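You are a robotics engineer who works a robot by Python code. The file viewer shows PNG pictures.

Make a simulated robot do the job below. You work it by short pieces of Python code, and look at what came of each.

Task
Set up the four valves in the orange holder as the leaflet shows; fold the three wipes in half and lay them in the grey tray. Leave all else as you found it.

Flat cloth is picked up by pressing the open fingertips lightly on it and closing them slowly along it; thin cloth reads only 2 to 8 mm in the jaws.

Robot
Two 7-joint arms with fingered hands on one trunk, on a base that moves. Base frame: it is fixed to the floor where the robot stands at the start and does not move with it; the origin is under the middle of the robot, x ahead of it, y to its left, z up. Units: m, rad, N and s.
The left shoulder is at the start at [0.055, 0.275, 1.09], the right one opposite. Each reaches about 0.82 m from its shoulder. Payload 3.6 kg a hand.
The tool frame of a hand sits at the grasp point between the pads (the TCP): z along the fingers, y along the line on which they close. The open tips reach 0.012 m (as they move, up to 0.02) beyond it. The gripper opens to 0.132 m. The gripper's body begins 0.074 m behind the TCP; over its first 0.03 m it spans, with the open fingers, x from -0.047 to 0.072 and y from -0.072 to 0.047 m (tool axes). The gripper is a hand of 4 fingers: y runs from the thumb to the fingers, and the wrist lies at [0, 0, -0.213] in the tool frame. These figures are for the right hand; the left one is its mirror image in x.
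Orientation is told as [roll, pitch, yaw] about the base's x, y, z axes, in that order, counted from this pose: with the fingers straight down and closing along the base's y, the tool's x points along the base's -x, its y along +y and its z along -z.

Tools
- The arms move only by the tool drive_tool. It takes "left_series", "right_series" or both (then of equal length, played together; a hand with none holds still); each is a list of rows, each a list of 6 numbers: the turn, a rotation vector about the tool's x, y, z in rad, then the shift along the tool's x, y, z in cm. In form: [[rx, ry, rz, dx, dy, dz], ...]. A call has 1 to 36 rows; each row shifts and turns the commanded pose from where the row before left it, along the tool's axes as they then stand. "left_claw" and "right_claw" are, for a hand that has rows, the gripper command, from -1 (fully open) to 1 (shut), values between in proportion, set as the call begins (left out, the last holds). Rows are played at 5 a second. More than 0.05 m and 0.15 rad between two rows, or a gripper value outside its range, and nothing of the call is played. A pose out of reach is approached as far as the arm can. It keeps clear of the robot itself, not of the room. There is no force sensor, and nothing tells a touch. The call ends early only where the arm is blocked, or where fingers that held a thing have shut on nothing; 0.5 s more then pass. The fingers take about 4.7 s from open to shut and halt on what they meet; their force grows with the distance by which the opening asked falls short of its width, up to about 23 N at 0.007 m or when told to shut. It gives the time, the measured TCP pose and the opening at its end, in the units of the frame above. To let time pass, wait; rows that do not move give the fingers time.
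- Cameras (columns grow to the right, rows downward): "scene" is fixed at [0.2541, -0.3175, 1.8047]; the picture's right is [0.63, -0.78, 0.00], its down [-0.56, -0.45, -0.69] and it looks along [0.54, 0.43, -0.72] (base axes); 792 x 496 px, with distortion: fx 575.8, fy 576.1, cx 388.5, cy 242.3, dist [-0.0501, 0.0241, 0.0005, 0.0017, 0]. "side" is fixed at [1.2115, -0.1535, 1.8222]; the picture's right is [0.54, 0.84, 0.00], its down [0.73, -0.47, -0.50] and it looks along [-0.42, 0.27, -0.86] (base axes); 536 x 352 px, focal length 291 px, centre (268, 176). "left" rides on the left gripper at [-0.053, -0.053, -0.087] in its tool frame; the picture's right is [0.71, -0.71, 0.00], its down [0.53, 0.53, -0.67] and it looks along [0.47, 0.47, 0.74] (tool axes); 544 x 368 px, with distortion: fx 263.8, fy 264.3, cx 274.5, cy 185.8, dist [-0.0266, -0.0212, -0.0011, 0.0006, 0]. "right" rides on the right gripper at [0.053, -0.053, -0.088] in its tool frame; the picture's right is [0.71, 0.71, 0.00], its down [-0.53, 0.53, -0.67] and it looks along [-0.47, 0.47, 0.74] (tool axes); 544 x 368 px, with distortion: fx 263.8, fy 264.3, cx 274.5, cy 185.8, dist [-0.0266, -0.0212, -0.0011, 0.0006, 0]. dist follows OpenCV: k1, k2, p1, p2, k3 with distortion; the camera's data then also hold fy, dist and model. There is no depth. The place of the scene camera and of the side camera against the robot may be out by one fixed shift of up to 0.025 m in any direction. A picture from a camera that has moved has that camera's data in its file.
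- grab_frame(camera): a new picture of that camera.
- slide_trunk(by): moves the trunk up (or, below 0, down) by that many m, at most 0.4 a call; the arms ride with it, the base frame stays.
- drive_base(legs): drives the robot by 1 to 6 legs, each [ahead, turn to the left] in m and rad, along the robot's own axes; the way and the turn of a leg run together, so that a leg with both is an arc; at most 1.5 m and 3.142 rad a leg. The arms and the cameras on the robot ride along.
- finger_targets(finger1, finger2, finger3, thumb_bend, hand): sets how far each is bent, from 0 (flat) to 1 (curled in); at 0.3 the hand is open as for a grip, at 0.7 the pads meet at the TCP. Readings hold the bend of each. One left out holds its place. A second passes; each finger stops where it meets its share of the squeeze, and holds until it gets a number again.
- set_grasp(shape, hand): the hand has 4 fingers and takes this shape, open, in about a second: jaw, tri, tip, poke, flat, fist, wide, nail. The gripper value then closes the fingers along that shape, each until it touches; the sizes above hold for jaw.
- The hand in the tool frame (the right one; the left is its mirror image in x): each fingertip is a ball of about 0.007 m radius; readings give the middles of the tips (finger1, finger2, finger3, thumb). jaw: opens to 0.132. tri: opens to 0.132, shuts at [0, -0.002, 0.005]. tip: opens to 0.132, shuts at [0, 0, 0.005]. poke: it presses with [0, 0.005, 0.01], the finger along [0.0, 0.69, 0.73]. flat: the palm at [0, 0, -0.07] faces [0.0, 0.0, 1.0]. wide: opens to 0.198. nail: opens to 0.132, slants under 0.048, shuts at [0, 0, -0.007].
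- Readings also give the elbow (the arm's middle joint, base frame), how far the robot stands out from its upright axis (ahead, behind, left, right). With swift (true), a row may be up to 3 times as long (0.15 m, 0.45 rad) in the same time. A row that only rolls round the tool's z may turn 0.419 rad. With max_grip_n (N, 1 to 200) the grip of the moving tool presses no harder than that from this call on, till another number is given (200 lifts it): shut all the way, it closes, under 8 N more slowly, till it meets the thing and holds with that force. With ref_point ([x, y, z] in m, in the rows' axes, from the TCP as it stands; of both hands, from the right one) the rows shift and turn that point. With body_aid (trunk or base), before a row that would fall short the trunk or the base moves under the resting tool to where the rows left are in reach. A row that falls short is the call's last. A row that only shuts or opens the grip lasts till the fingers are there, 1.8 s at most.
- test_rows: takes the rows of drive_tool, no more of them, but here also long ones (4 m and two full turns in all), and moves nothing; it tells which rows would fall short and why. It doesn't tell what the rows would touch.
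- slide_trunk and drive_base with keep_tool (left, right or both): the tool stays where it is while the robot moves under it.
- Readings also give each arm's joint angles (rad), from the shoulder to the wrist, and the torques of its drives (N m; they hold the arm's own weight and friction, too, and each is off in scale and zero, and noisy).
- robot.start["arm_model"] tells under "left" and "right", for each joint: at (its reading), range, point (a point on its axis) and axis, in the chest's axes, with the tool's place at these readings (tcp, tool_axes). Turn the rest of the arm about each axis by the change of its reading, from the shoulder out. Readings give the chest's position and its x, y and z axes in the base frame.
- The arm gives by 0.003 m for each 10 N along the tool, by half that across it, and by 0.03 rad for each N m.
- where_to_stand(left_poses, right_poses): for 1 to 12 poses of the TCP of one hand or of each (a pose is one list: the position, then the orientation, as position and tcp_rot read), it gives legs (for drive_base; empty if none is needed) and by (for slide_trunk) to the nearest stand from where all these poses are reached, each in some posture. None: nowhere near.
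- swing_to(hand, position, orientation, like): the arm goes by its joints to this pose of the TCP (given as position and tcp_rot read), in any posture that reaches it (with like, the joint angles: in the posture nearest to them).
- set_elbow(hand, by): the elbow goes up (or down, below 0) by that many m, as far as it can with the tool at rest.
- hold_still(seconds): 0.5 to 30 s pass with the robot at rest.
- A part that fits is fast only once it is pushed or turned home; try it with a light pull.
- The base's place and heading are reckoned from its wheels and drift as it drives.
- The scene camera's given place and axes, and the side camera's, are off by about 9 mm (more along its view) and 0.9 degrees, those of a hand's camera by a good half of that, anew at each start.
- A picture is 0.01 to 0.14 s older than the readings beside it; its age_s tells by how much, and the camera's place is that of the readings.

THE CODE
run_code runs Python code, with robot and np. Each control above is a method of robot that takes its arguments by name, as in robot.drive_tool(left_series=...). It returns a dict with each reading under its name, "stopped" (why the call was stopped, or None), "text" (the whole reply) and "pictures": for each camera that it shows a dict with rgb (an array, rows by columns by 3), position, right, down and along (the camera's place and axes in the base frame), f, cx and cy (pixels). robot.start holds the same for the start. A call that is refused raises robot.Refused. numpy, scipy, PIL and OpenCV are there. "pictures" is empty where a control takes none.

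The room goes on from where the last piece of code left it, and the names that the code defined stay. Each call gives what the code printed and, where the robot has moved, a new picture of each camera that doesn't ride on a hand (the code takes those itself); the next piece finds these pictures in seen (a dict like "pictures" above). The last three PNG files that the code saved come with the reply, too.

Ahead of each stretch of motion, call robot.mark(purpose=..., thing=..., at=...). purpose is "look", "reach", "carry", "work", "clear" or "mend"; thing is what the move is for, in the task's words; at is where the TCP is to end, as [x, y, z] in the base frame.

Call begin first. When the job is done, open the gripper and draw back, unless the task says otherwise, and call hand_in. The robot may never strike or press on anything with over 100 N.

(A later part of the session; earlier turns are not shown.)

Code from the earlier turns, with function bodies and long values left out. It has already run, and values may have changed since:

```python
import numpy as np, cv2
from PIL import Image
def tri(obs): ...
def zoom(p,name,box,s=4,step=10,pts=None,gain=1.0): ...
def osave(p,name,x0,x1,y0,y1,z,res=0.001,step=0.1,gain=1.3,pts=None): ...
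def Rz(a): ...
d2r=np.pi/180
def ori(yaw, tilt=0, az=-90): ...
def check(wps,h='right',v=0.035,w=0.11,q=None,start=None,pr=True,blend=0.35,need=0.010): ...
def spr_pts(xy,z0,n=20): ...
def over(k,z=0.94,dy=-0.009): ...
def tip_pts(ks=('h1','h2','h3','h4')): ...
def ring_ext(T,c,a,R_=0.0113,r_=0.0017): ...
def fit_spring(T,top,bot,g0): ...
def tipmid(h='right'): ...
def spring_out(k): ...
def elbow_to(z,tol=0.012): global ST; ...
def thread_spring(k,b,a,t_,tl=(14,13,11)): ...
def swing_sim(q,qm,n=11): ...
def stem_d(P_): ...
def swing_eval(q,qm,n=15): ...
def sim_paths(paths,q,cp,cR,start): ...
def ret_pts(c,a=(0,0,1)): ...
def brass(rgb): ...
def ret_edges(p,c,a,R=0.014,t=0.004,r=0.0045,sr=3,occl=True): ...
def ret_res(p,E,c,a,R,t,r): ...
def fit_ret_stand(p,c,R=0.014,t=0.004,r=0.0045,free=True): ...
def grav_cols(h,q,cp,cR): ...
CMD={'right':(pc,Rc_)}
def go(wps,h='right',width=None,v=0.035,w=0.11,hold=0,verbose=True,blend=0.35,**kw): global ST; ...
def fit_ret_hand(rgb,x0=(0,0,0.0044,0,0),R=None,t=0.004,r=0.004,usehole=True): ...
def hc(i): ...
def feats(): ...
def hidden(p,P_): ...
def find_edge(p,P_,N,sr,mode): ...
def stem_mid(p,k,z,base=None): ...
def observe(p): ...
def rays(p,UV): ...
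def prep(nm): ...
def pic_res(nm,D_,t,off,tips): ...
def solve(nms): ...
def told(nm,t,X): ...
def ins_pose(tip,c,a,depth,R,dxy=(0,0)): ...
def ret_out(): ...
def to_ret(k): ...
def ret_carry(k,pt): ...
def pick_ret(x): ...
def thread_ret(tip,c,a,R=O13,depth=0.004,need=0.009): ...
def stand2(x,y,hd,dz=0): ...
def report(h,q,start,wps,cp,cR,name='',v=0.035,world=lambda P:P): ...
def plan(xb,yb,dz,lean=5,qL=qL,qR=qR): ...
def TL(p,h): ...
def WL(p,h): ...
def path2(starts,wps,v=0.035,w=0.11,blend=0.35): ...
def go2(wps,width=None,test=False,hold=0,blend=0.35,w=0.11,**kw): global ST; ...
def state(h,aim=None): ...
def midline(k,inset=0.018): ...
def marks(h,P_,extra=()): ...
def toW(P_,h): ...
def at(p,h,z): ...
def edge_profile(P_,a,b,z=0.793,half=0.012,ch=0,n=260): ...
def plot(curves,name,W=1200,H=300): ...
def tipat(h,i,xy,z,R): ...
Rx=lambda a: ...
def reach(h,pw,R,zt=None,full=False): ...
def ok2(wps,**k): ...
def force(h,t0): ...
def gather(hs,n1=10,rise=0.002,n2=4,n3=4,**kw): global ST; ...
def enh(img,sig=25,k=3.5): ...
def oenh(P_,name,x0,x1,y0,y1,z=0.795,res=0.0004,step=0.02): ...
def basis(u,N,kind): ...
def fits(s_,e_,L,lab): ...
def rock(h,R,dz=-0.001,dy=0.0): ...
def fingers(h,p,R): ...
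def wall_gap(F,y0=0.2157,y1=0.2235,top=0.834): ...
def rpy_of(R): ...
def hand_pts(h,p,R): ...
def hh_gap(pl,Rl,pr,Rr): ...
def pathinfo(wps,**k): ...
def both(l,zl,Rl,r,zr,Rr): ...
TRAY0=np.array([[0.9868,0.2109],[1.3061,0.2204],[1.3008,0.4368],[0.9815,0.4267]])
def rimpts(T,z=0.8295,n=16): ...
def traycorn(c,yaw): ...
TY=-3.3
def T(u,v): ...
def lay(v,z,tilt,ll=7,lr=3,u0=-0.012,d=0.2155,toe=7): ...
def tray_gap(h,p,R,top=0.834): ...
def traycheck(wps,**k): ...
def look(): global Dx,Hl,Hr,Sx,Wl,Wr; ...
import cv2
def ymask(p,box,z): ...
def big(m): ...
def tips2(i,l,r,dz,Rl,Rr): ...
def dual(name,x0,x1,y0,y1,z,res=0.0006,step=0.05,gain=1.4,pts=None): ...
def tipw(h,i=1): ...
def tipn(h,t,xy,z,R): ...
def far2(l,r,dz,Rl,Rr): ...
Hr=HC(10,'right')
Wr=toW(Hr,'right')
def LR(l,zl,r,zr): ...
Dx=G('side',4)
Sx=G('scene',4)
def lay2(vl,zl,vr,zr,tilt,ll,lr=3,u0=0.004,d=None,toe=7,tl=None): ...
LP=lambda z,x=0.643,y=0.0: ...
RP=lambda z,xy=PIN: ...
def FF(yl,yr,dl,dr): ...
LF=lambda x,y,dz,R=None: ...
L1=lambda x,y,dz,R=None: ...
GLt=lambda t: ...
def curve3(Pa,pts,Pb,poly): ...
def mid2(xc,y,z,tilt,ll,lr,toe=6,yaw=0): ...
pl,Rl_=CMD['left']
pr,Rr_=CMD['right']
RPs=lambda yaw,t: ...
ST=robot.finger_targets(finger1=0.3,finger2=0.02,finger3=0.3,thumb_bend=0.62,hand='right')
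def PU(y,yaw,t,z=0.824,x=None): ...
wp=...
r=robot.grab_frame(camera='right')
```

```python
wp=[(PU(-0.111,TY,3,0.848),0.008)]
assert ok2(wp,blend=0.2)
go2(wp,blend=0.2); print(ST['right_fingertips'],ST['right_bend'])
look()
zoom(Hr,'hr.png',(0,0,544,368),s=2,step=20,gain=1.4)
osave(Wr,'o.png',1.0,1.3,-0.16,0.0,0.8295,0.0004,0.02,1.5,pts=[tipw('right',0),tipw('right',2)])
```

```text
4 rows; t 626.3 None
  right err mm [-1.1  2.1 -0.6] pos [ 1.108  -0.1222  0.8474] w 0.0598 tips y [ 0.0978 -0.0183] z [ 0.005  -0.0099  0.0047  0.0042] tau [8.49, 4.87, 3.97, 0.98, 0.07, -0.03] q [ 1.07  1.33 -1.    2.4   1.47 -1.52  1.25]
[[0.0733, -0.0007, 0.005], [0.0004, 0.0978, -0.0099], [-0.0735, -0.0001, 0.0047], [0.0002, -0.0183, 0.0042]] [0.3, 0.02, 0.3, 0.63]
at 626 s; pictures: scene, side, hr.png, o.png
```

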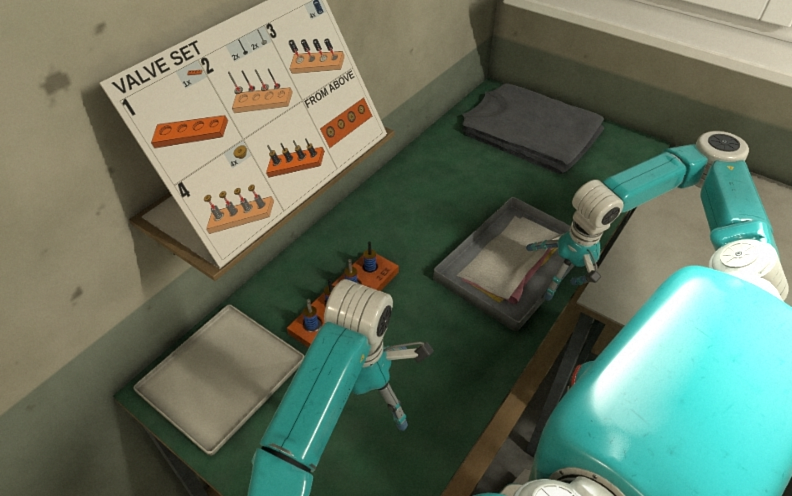

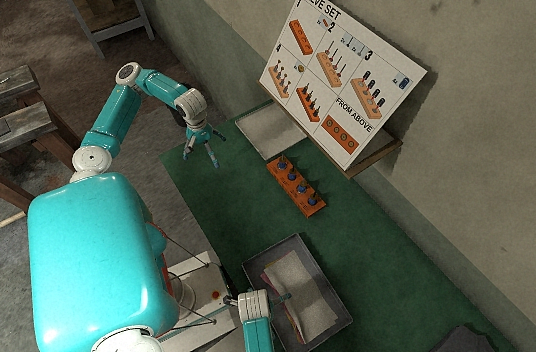

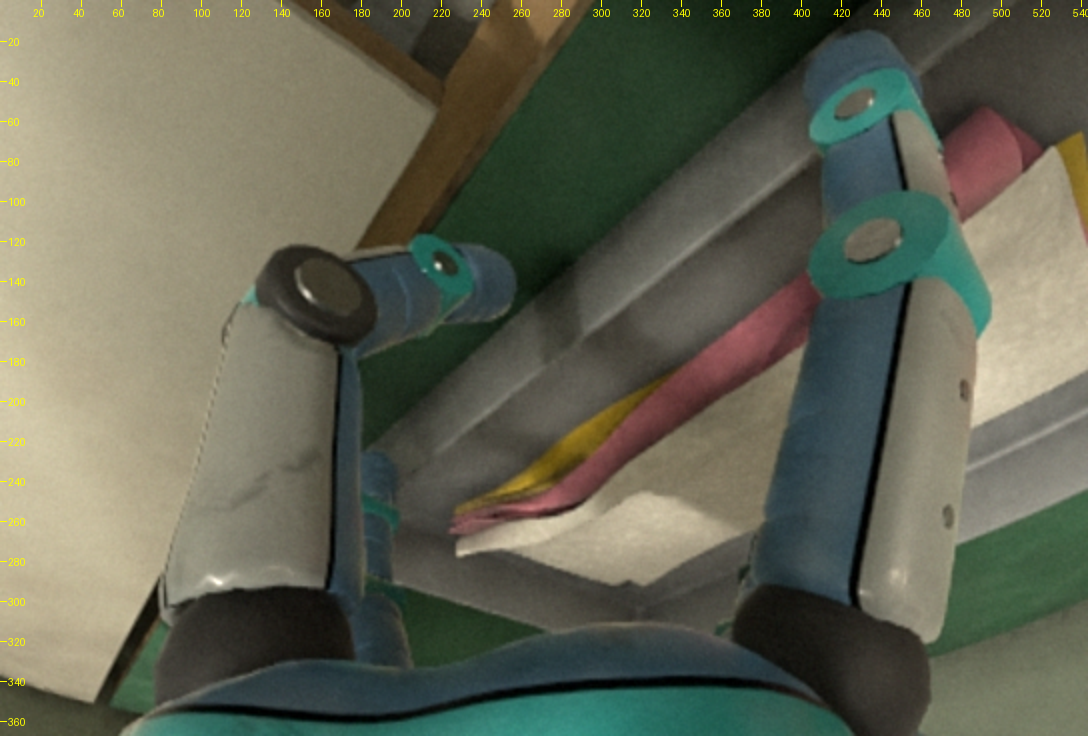

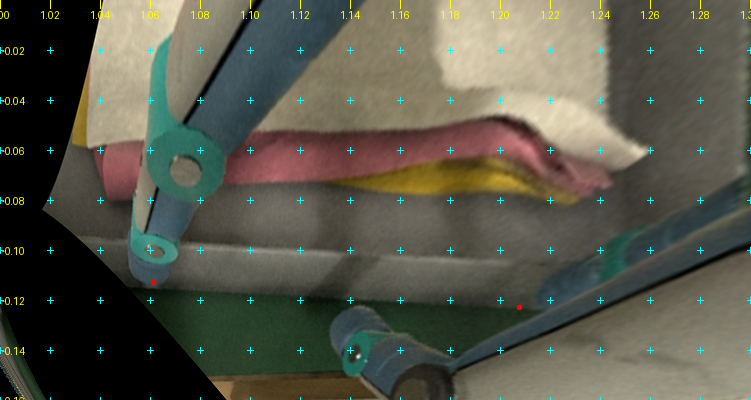

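```python
wp=[(PU(-0.109,TY,3,0.826),0.009),(PU(-0.09,TY,4,0.826),0.006),(PU(0.0,-2.0,8,0.826),0.015),(PU(0.10,0.0,13,0.826),0.018),(PU(0.175,1.4,17,0.826),0.014)]
assert ok2(wp,blend=0.2)
robot.mark(purpose='work',thing='grey tray',at=PU(0.214,1.7,17,0.826)['right'][0].tolist())
go2(wp,blend=0.2); print(ST['right_fingertips'],tipw('right',0),tipw('right',2))
look()
dual('o.png',0.90,1.36,0.12,0.50,0.8295,res=0.0007,pts=np.array(TRAY0))
zoom(Hr,'hr.png',(0,0,544,368),s=2,step=20,gain=1.4)
```

```text
25 rows; t 631.8 None
  right err mm [-0.8  1.8 -0.7] pos [1.1159 0.1636 0.8253] w 0.0598 tips y [ 0.1003 -0.0169] z [ 0.005  -0.0128  0.003   0.0029] tau [14.39, 4.51, 5.09, 1.52, -0.18, 0.45] q [ 1.26  0.83 -1.08  1.35  1.24 -1.34  0.62]
[[0.0733, -0.0007, 0.005], [0.0, 0.1003, -0.0128], [-0.0771, -0.0001, 0.003], [0.0005, -0.0169, 0.0029]] [1.0713 0.1675 0.8209] [1.2217 0.1698 0.8237]
at 632 s; pictures: scene, side, o.png, hr.png
```

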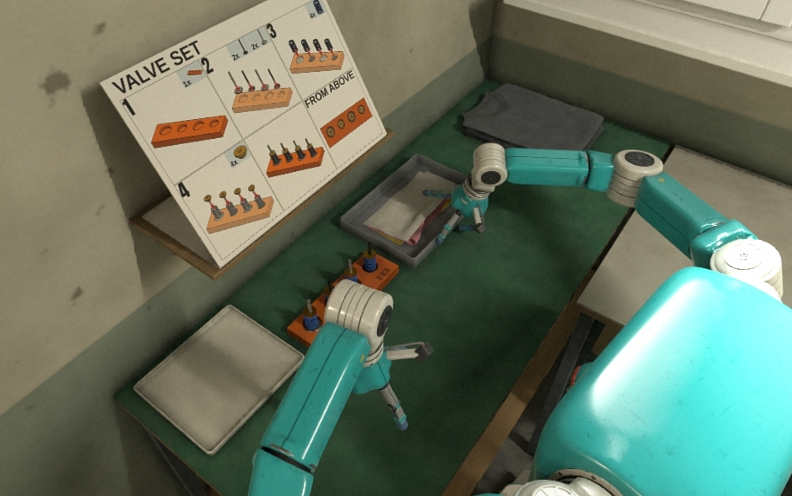

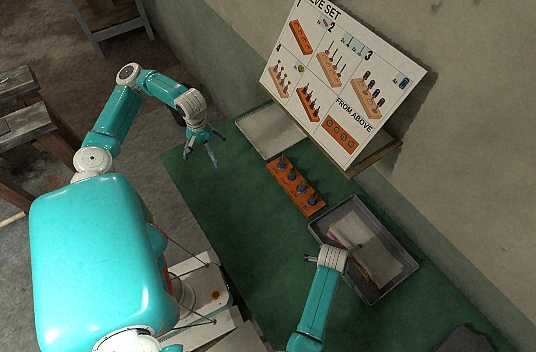

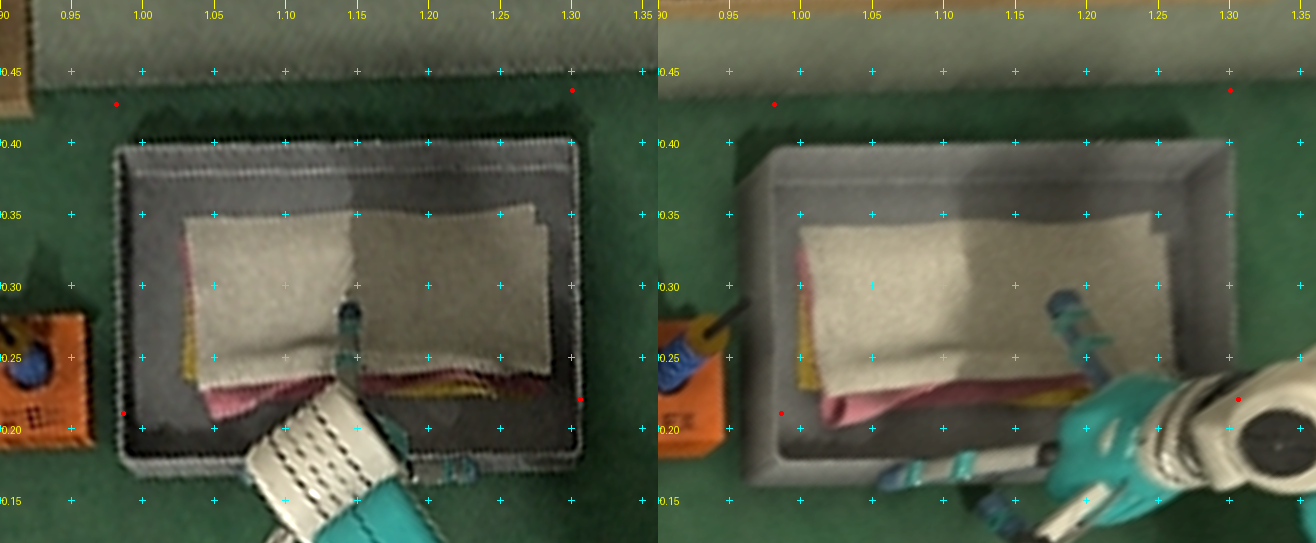

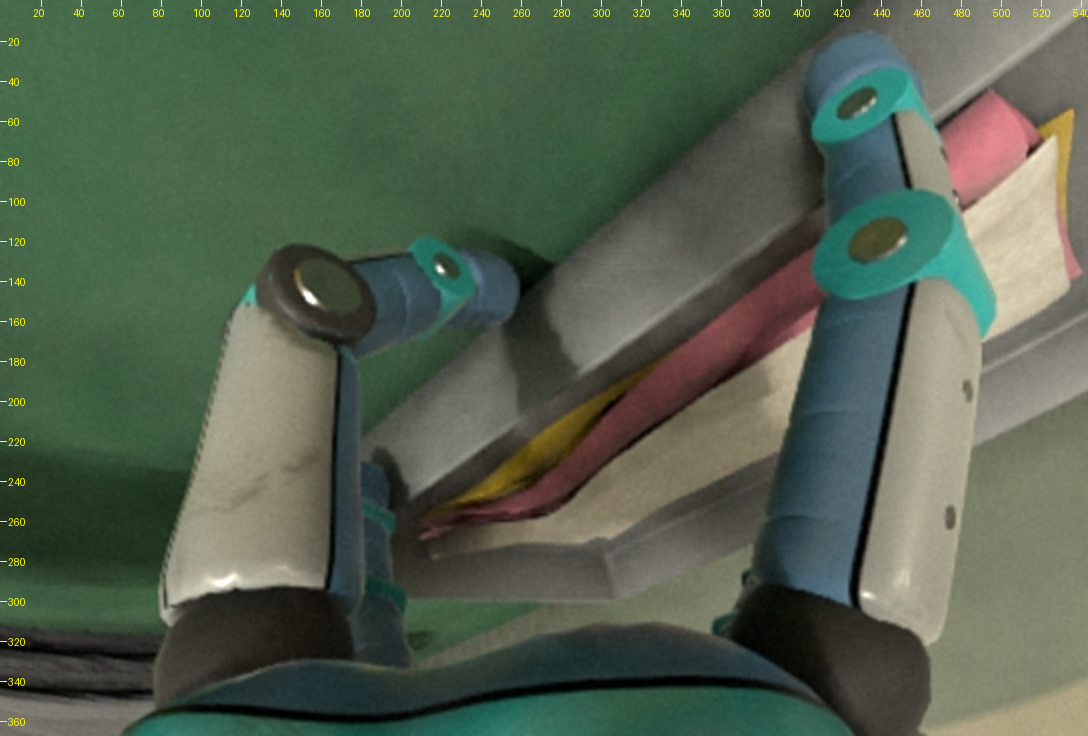

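```python
wp=[(PU(0.205,2.3,18,0.826),0.008)]
assert ok2(wp,blend=0.25)
go2(wp,blend=0.25)
look()
dual('o.png',0.90,1.36,0.12,0.50,0.8295,res=0.0007,pts=np.array(TRAY0))
```

```text
6 rows; t 633.5 None
  right err mm [-0.2  1.9 -0.7] pos [1.1174 0.1937 0.8253] w 0.06 tips y [ 0.1003 -0.0179] z [ 0.005  -0.0128  0.0034  0.0042] tau [16.33, 4.04, 4.93, 1.29, -0.05, 0.47] q [ 1.3   0.76 -1.07  1.18  1.24 -1.31  0.51]
at 633 s; pictures: scene, side, o.png
```

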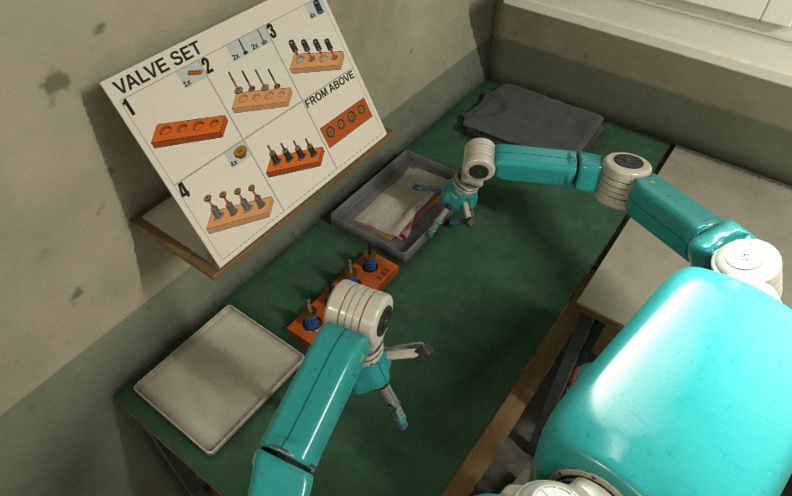

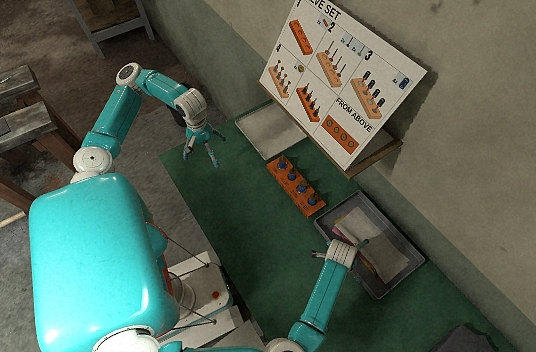

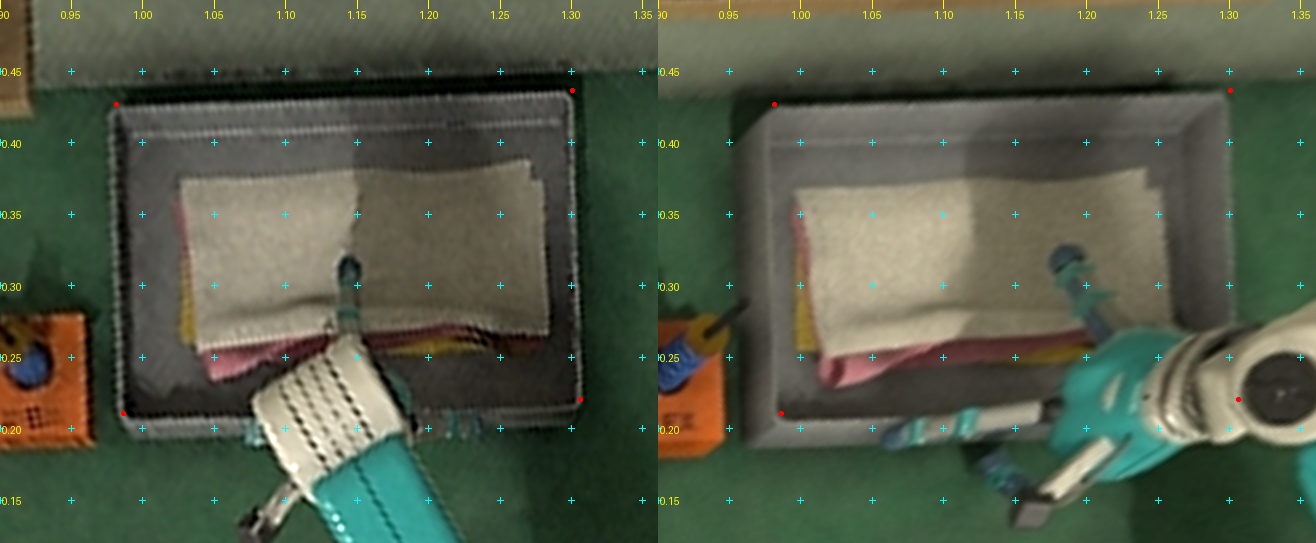

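```python
pr,Rr_=CMD['right']
wp=[({'right':(pr+[0,-0.014,0.035],Rr_)},0.018),({'right':(at([1.14,0.10,0.8],'right',0.94),RPs(0,12))},0.035),({'right':(at([1.14,-0.02,0.8],'right',0.98),RPs(0,5))},0.035)]
assert ok2(wp)
robot.mark(purpose='clear',thing='grey tray',at=wp[-1][0]['right'][0].tolist())
go2(wp,width=0.132)
look()
dual('o.png',0.90,1.36,0.12,0.50,0.812,res=0.0007)
zoom(Sx,'s.png',(270,130,480,370),s=4.5,step=0,gain=1.4)
zoom(Dx,'d.png',(255,110,440,310),s=5,step=0,gain=1.4)
```

```text
12 rows; t 636.3 None
  right err mm [-0.8  1.3  0.2] pos [ 1.1119 -0.023   0.9802] w 0.1306 tips y [ 0.0731 -0.0727] z [-0.0079  0.0058 -0.01    0.0052] tau [10.53, 2.66, 4.23, -0.31, 0.11, -0.04] q [ 1.4   1.22 -0.9   1.99  1.71 -1.76  0.98]
at 636 s; pictures: scene, side, o.png, s.png, d.png
```

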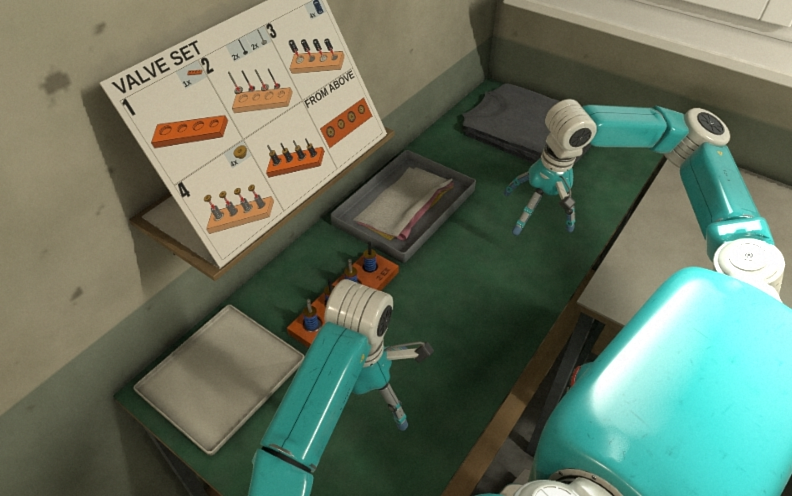

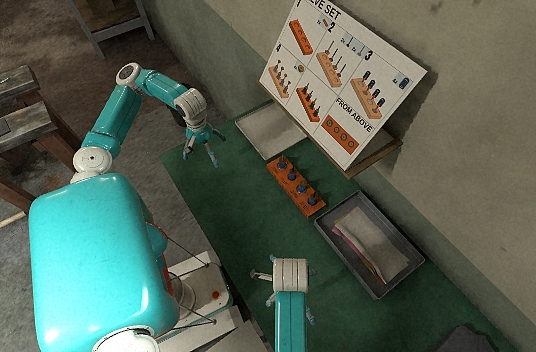

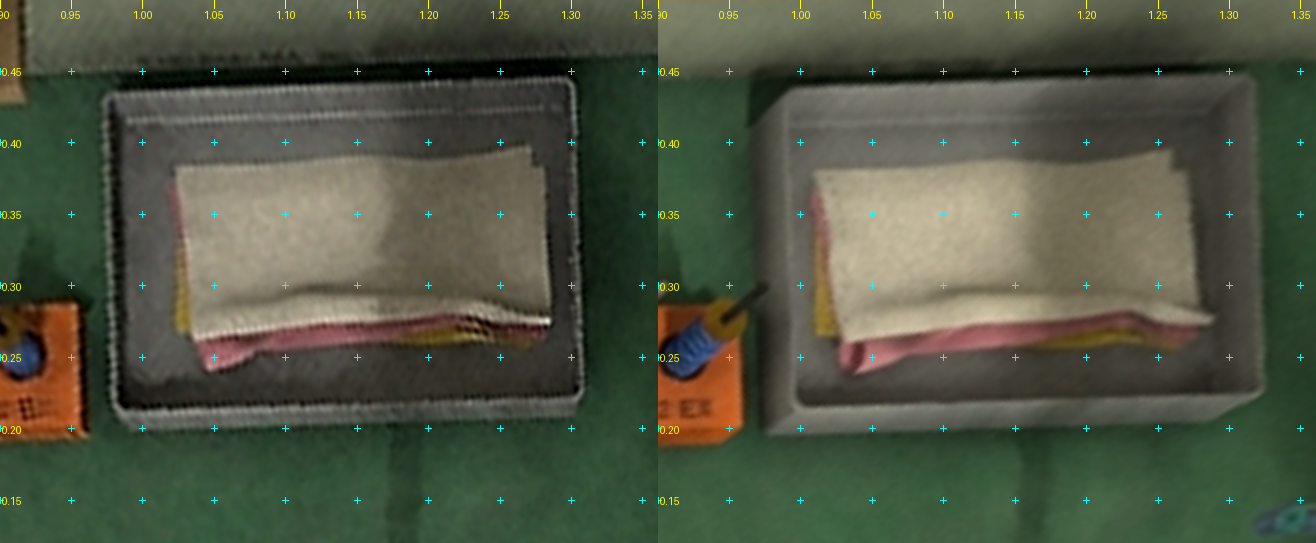

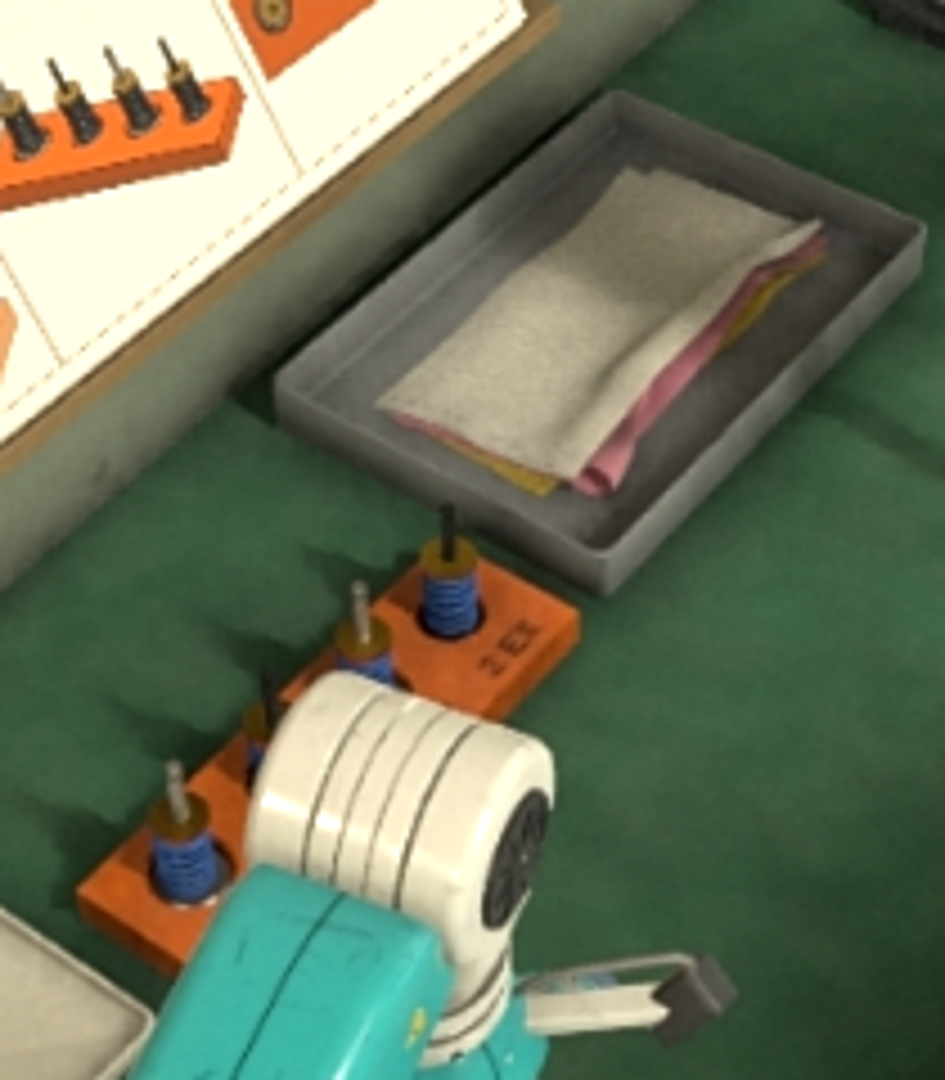

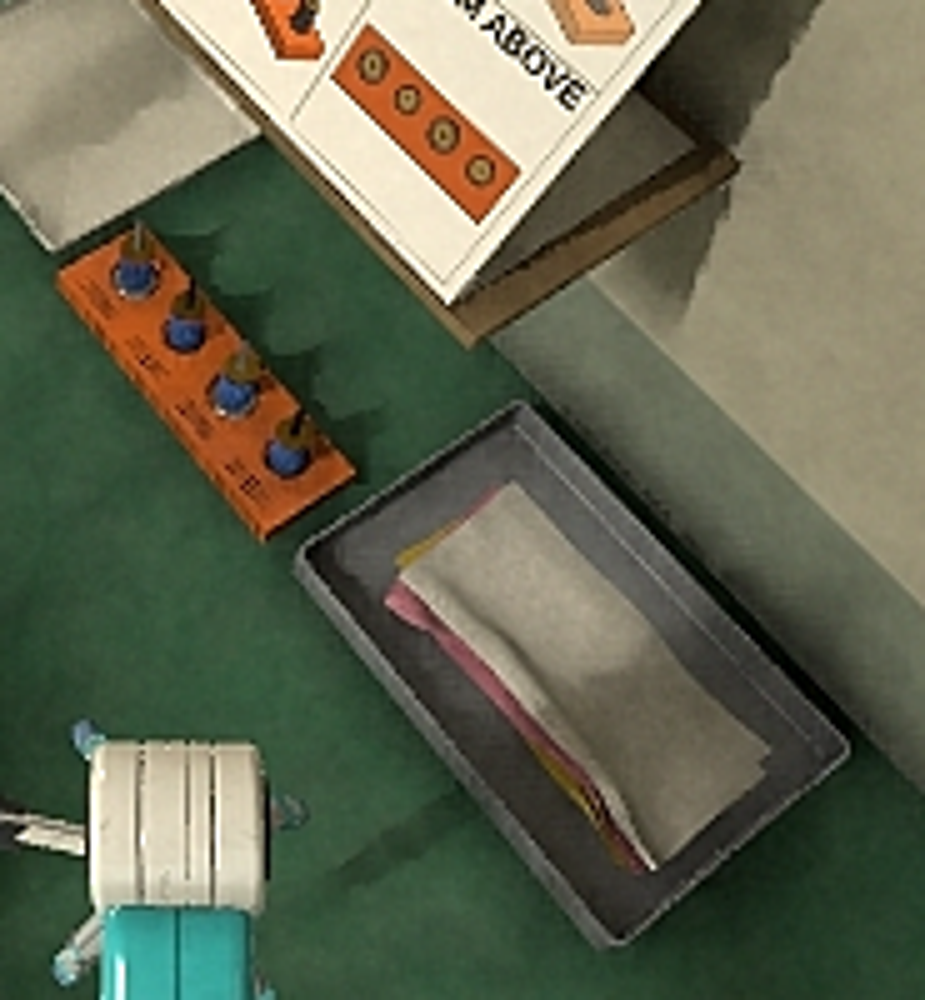

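```python
a=robot.start['pictures']['scene']['rgb'].astype(float); b=Sx['rgb'].astype(float)
def ed(x):
    g=cv2.GaussianBlur(x.mean(2),(0,0),0.8); return np.hypot(cv2.Sobel(g,cv2.CV_64F,1,0),cv2.Sobel(g,cv2.CV_64F,0,1))/(g+25)
im=np.clip(np.dstack([ed(a),ed(b),ed(b)])*200,0,255).astype(np.uint8)
Image.fromarray(im).crop((90,60,650,496)).resize((1400,1090),Image.BICUBIC).save('diff.png')
Image.fromarray(a.astype(np.uint8)).save('start.png')
print('white fold, right corner',tri([(Sx,(452,179)),(Dx,(385.8,283.5))]))
```

```text
white fold, right corner (array([1.2858, 0.2749, 0.8133]), [0.0006, 0.0006])
at 636 s; pictures: diff.png, start.png
```

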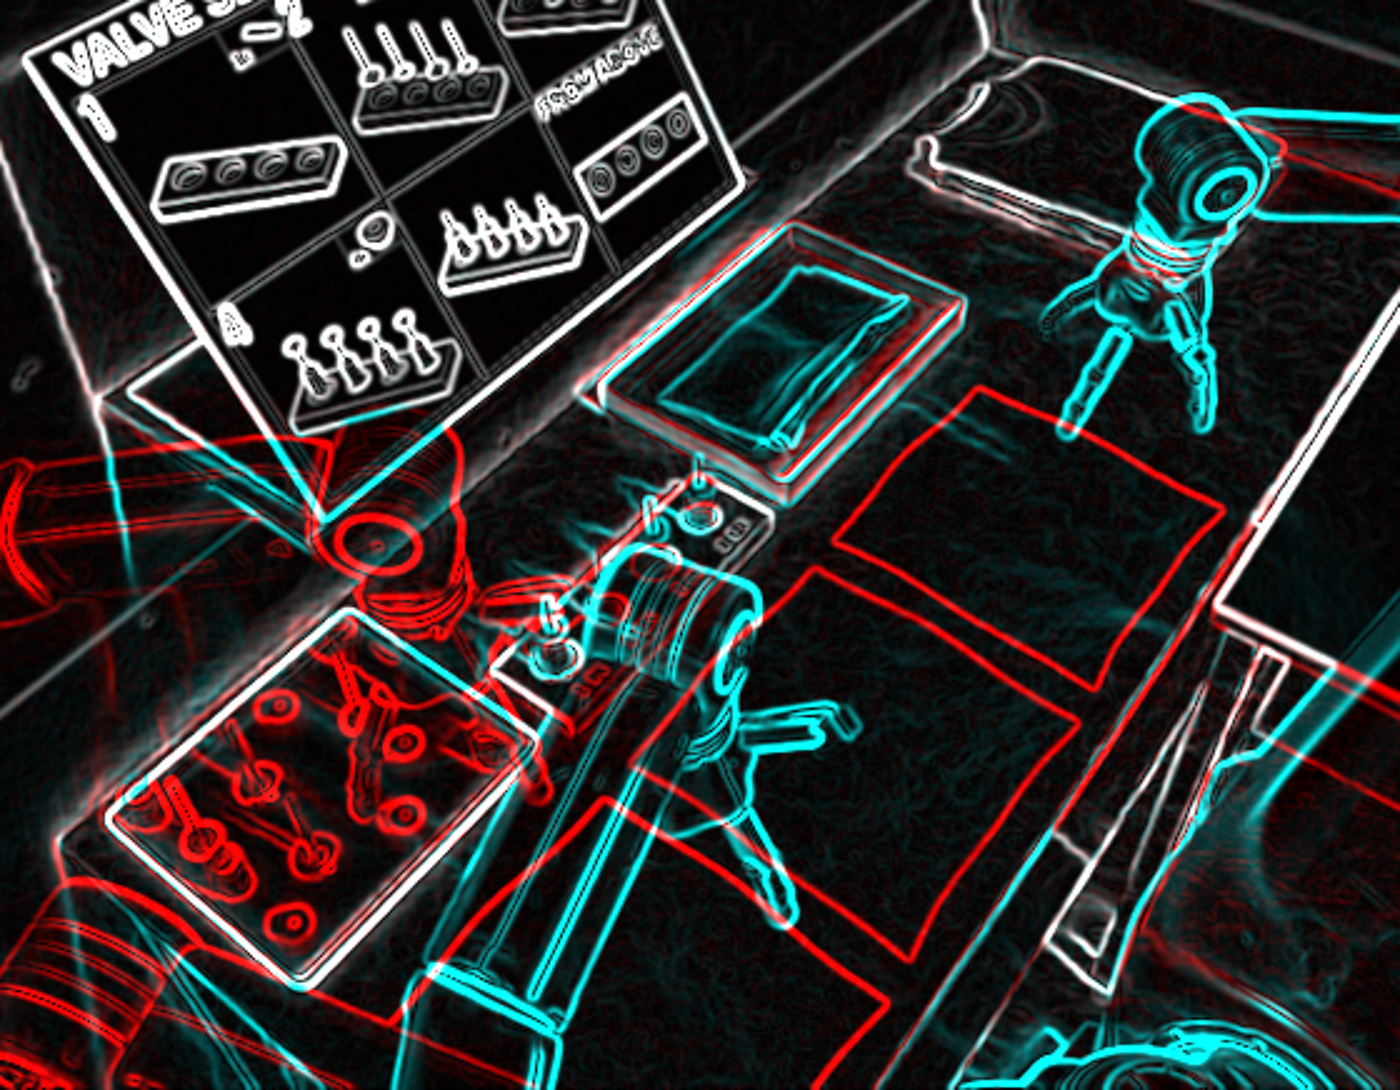

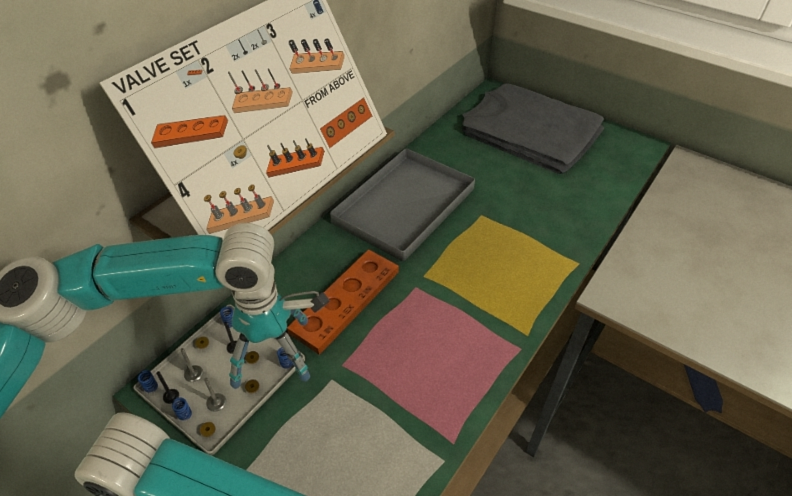

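Request:
hand_in()

```text
Handed in.
```

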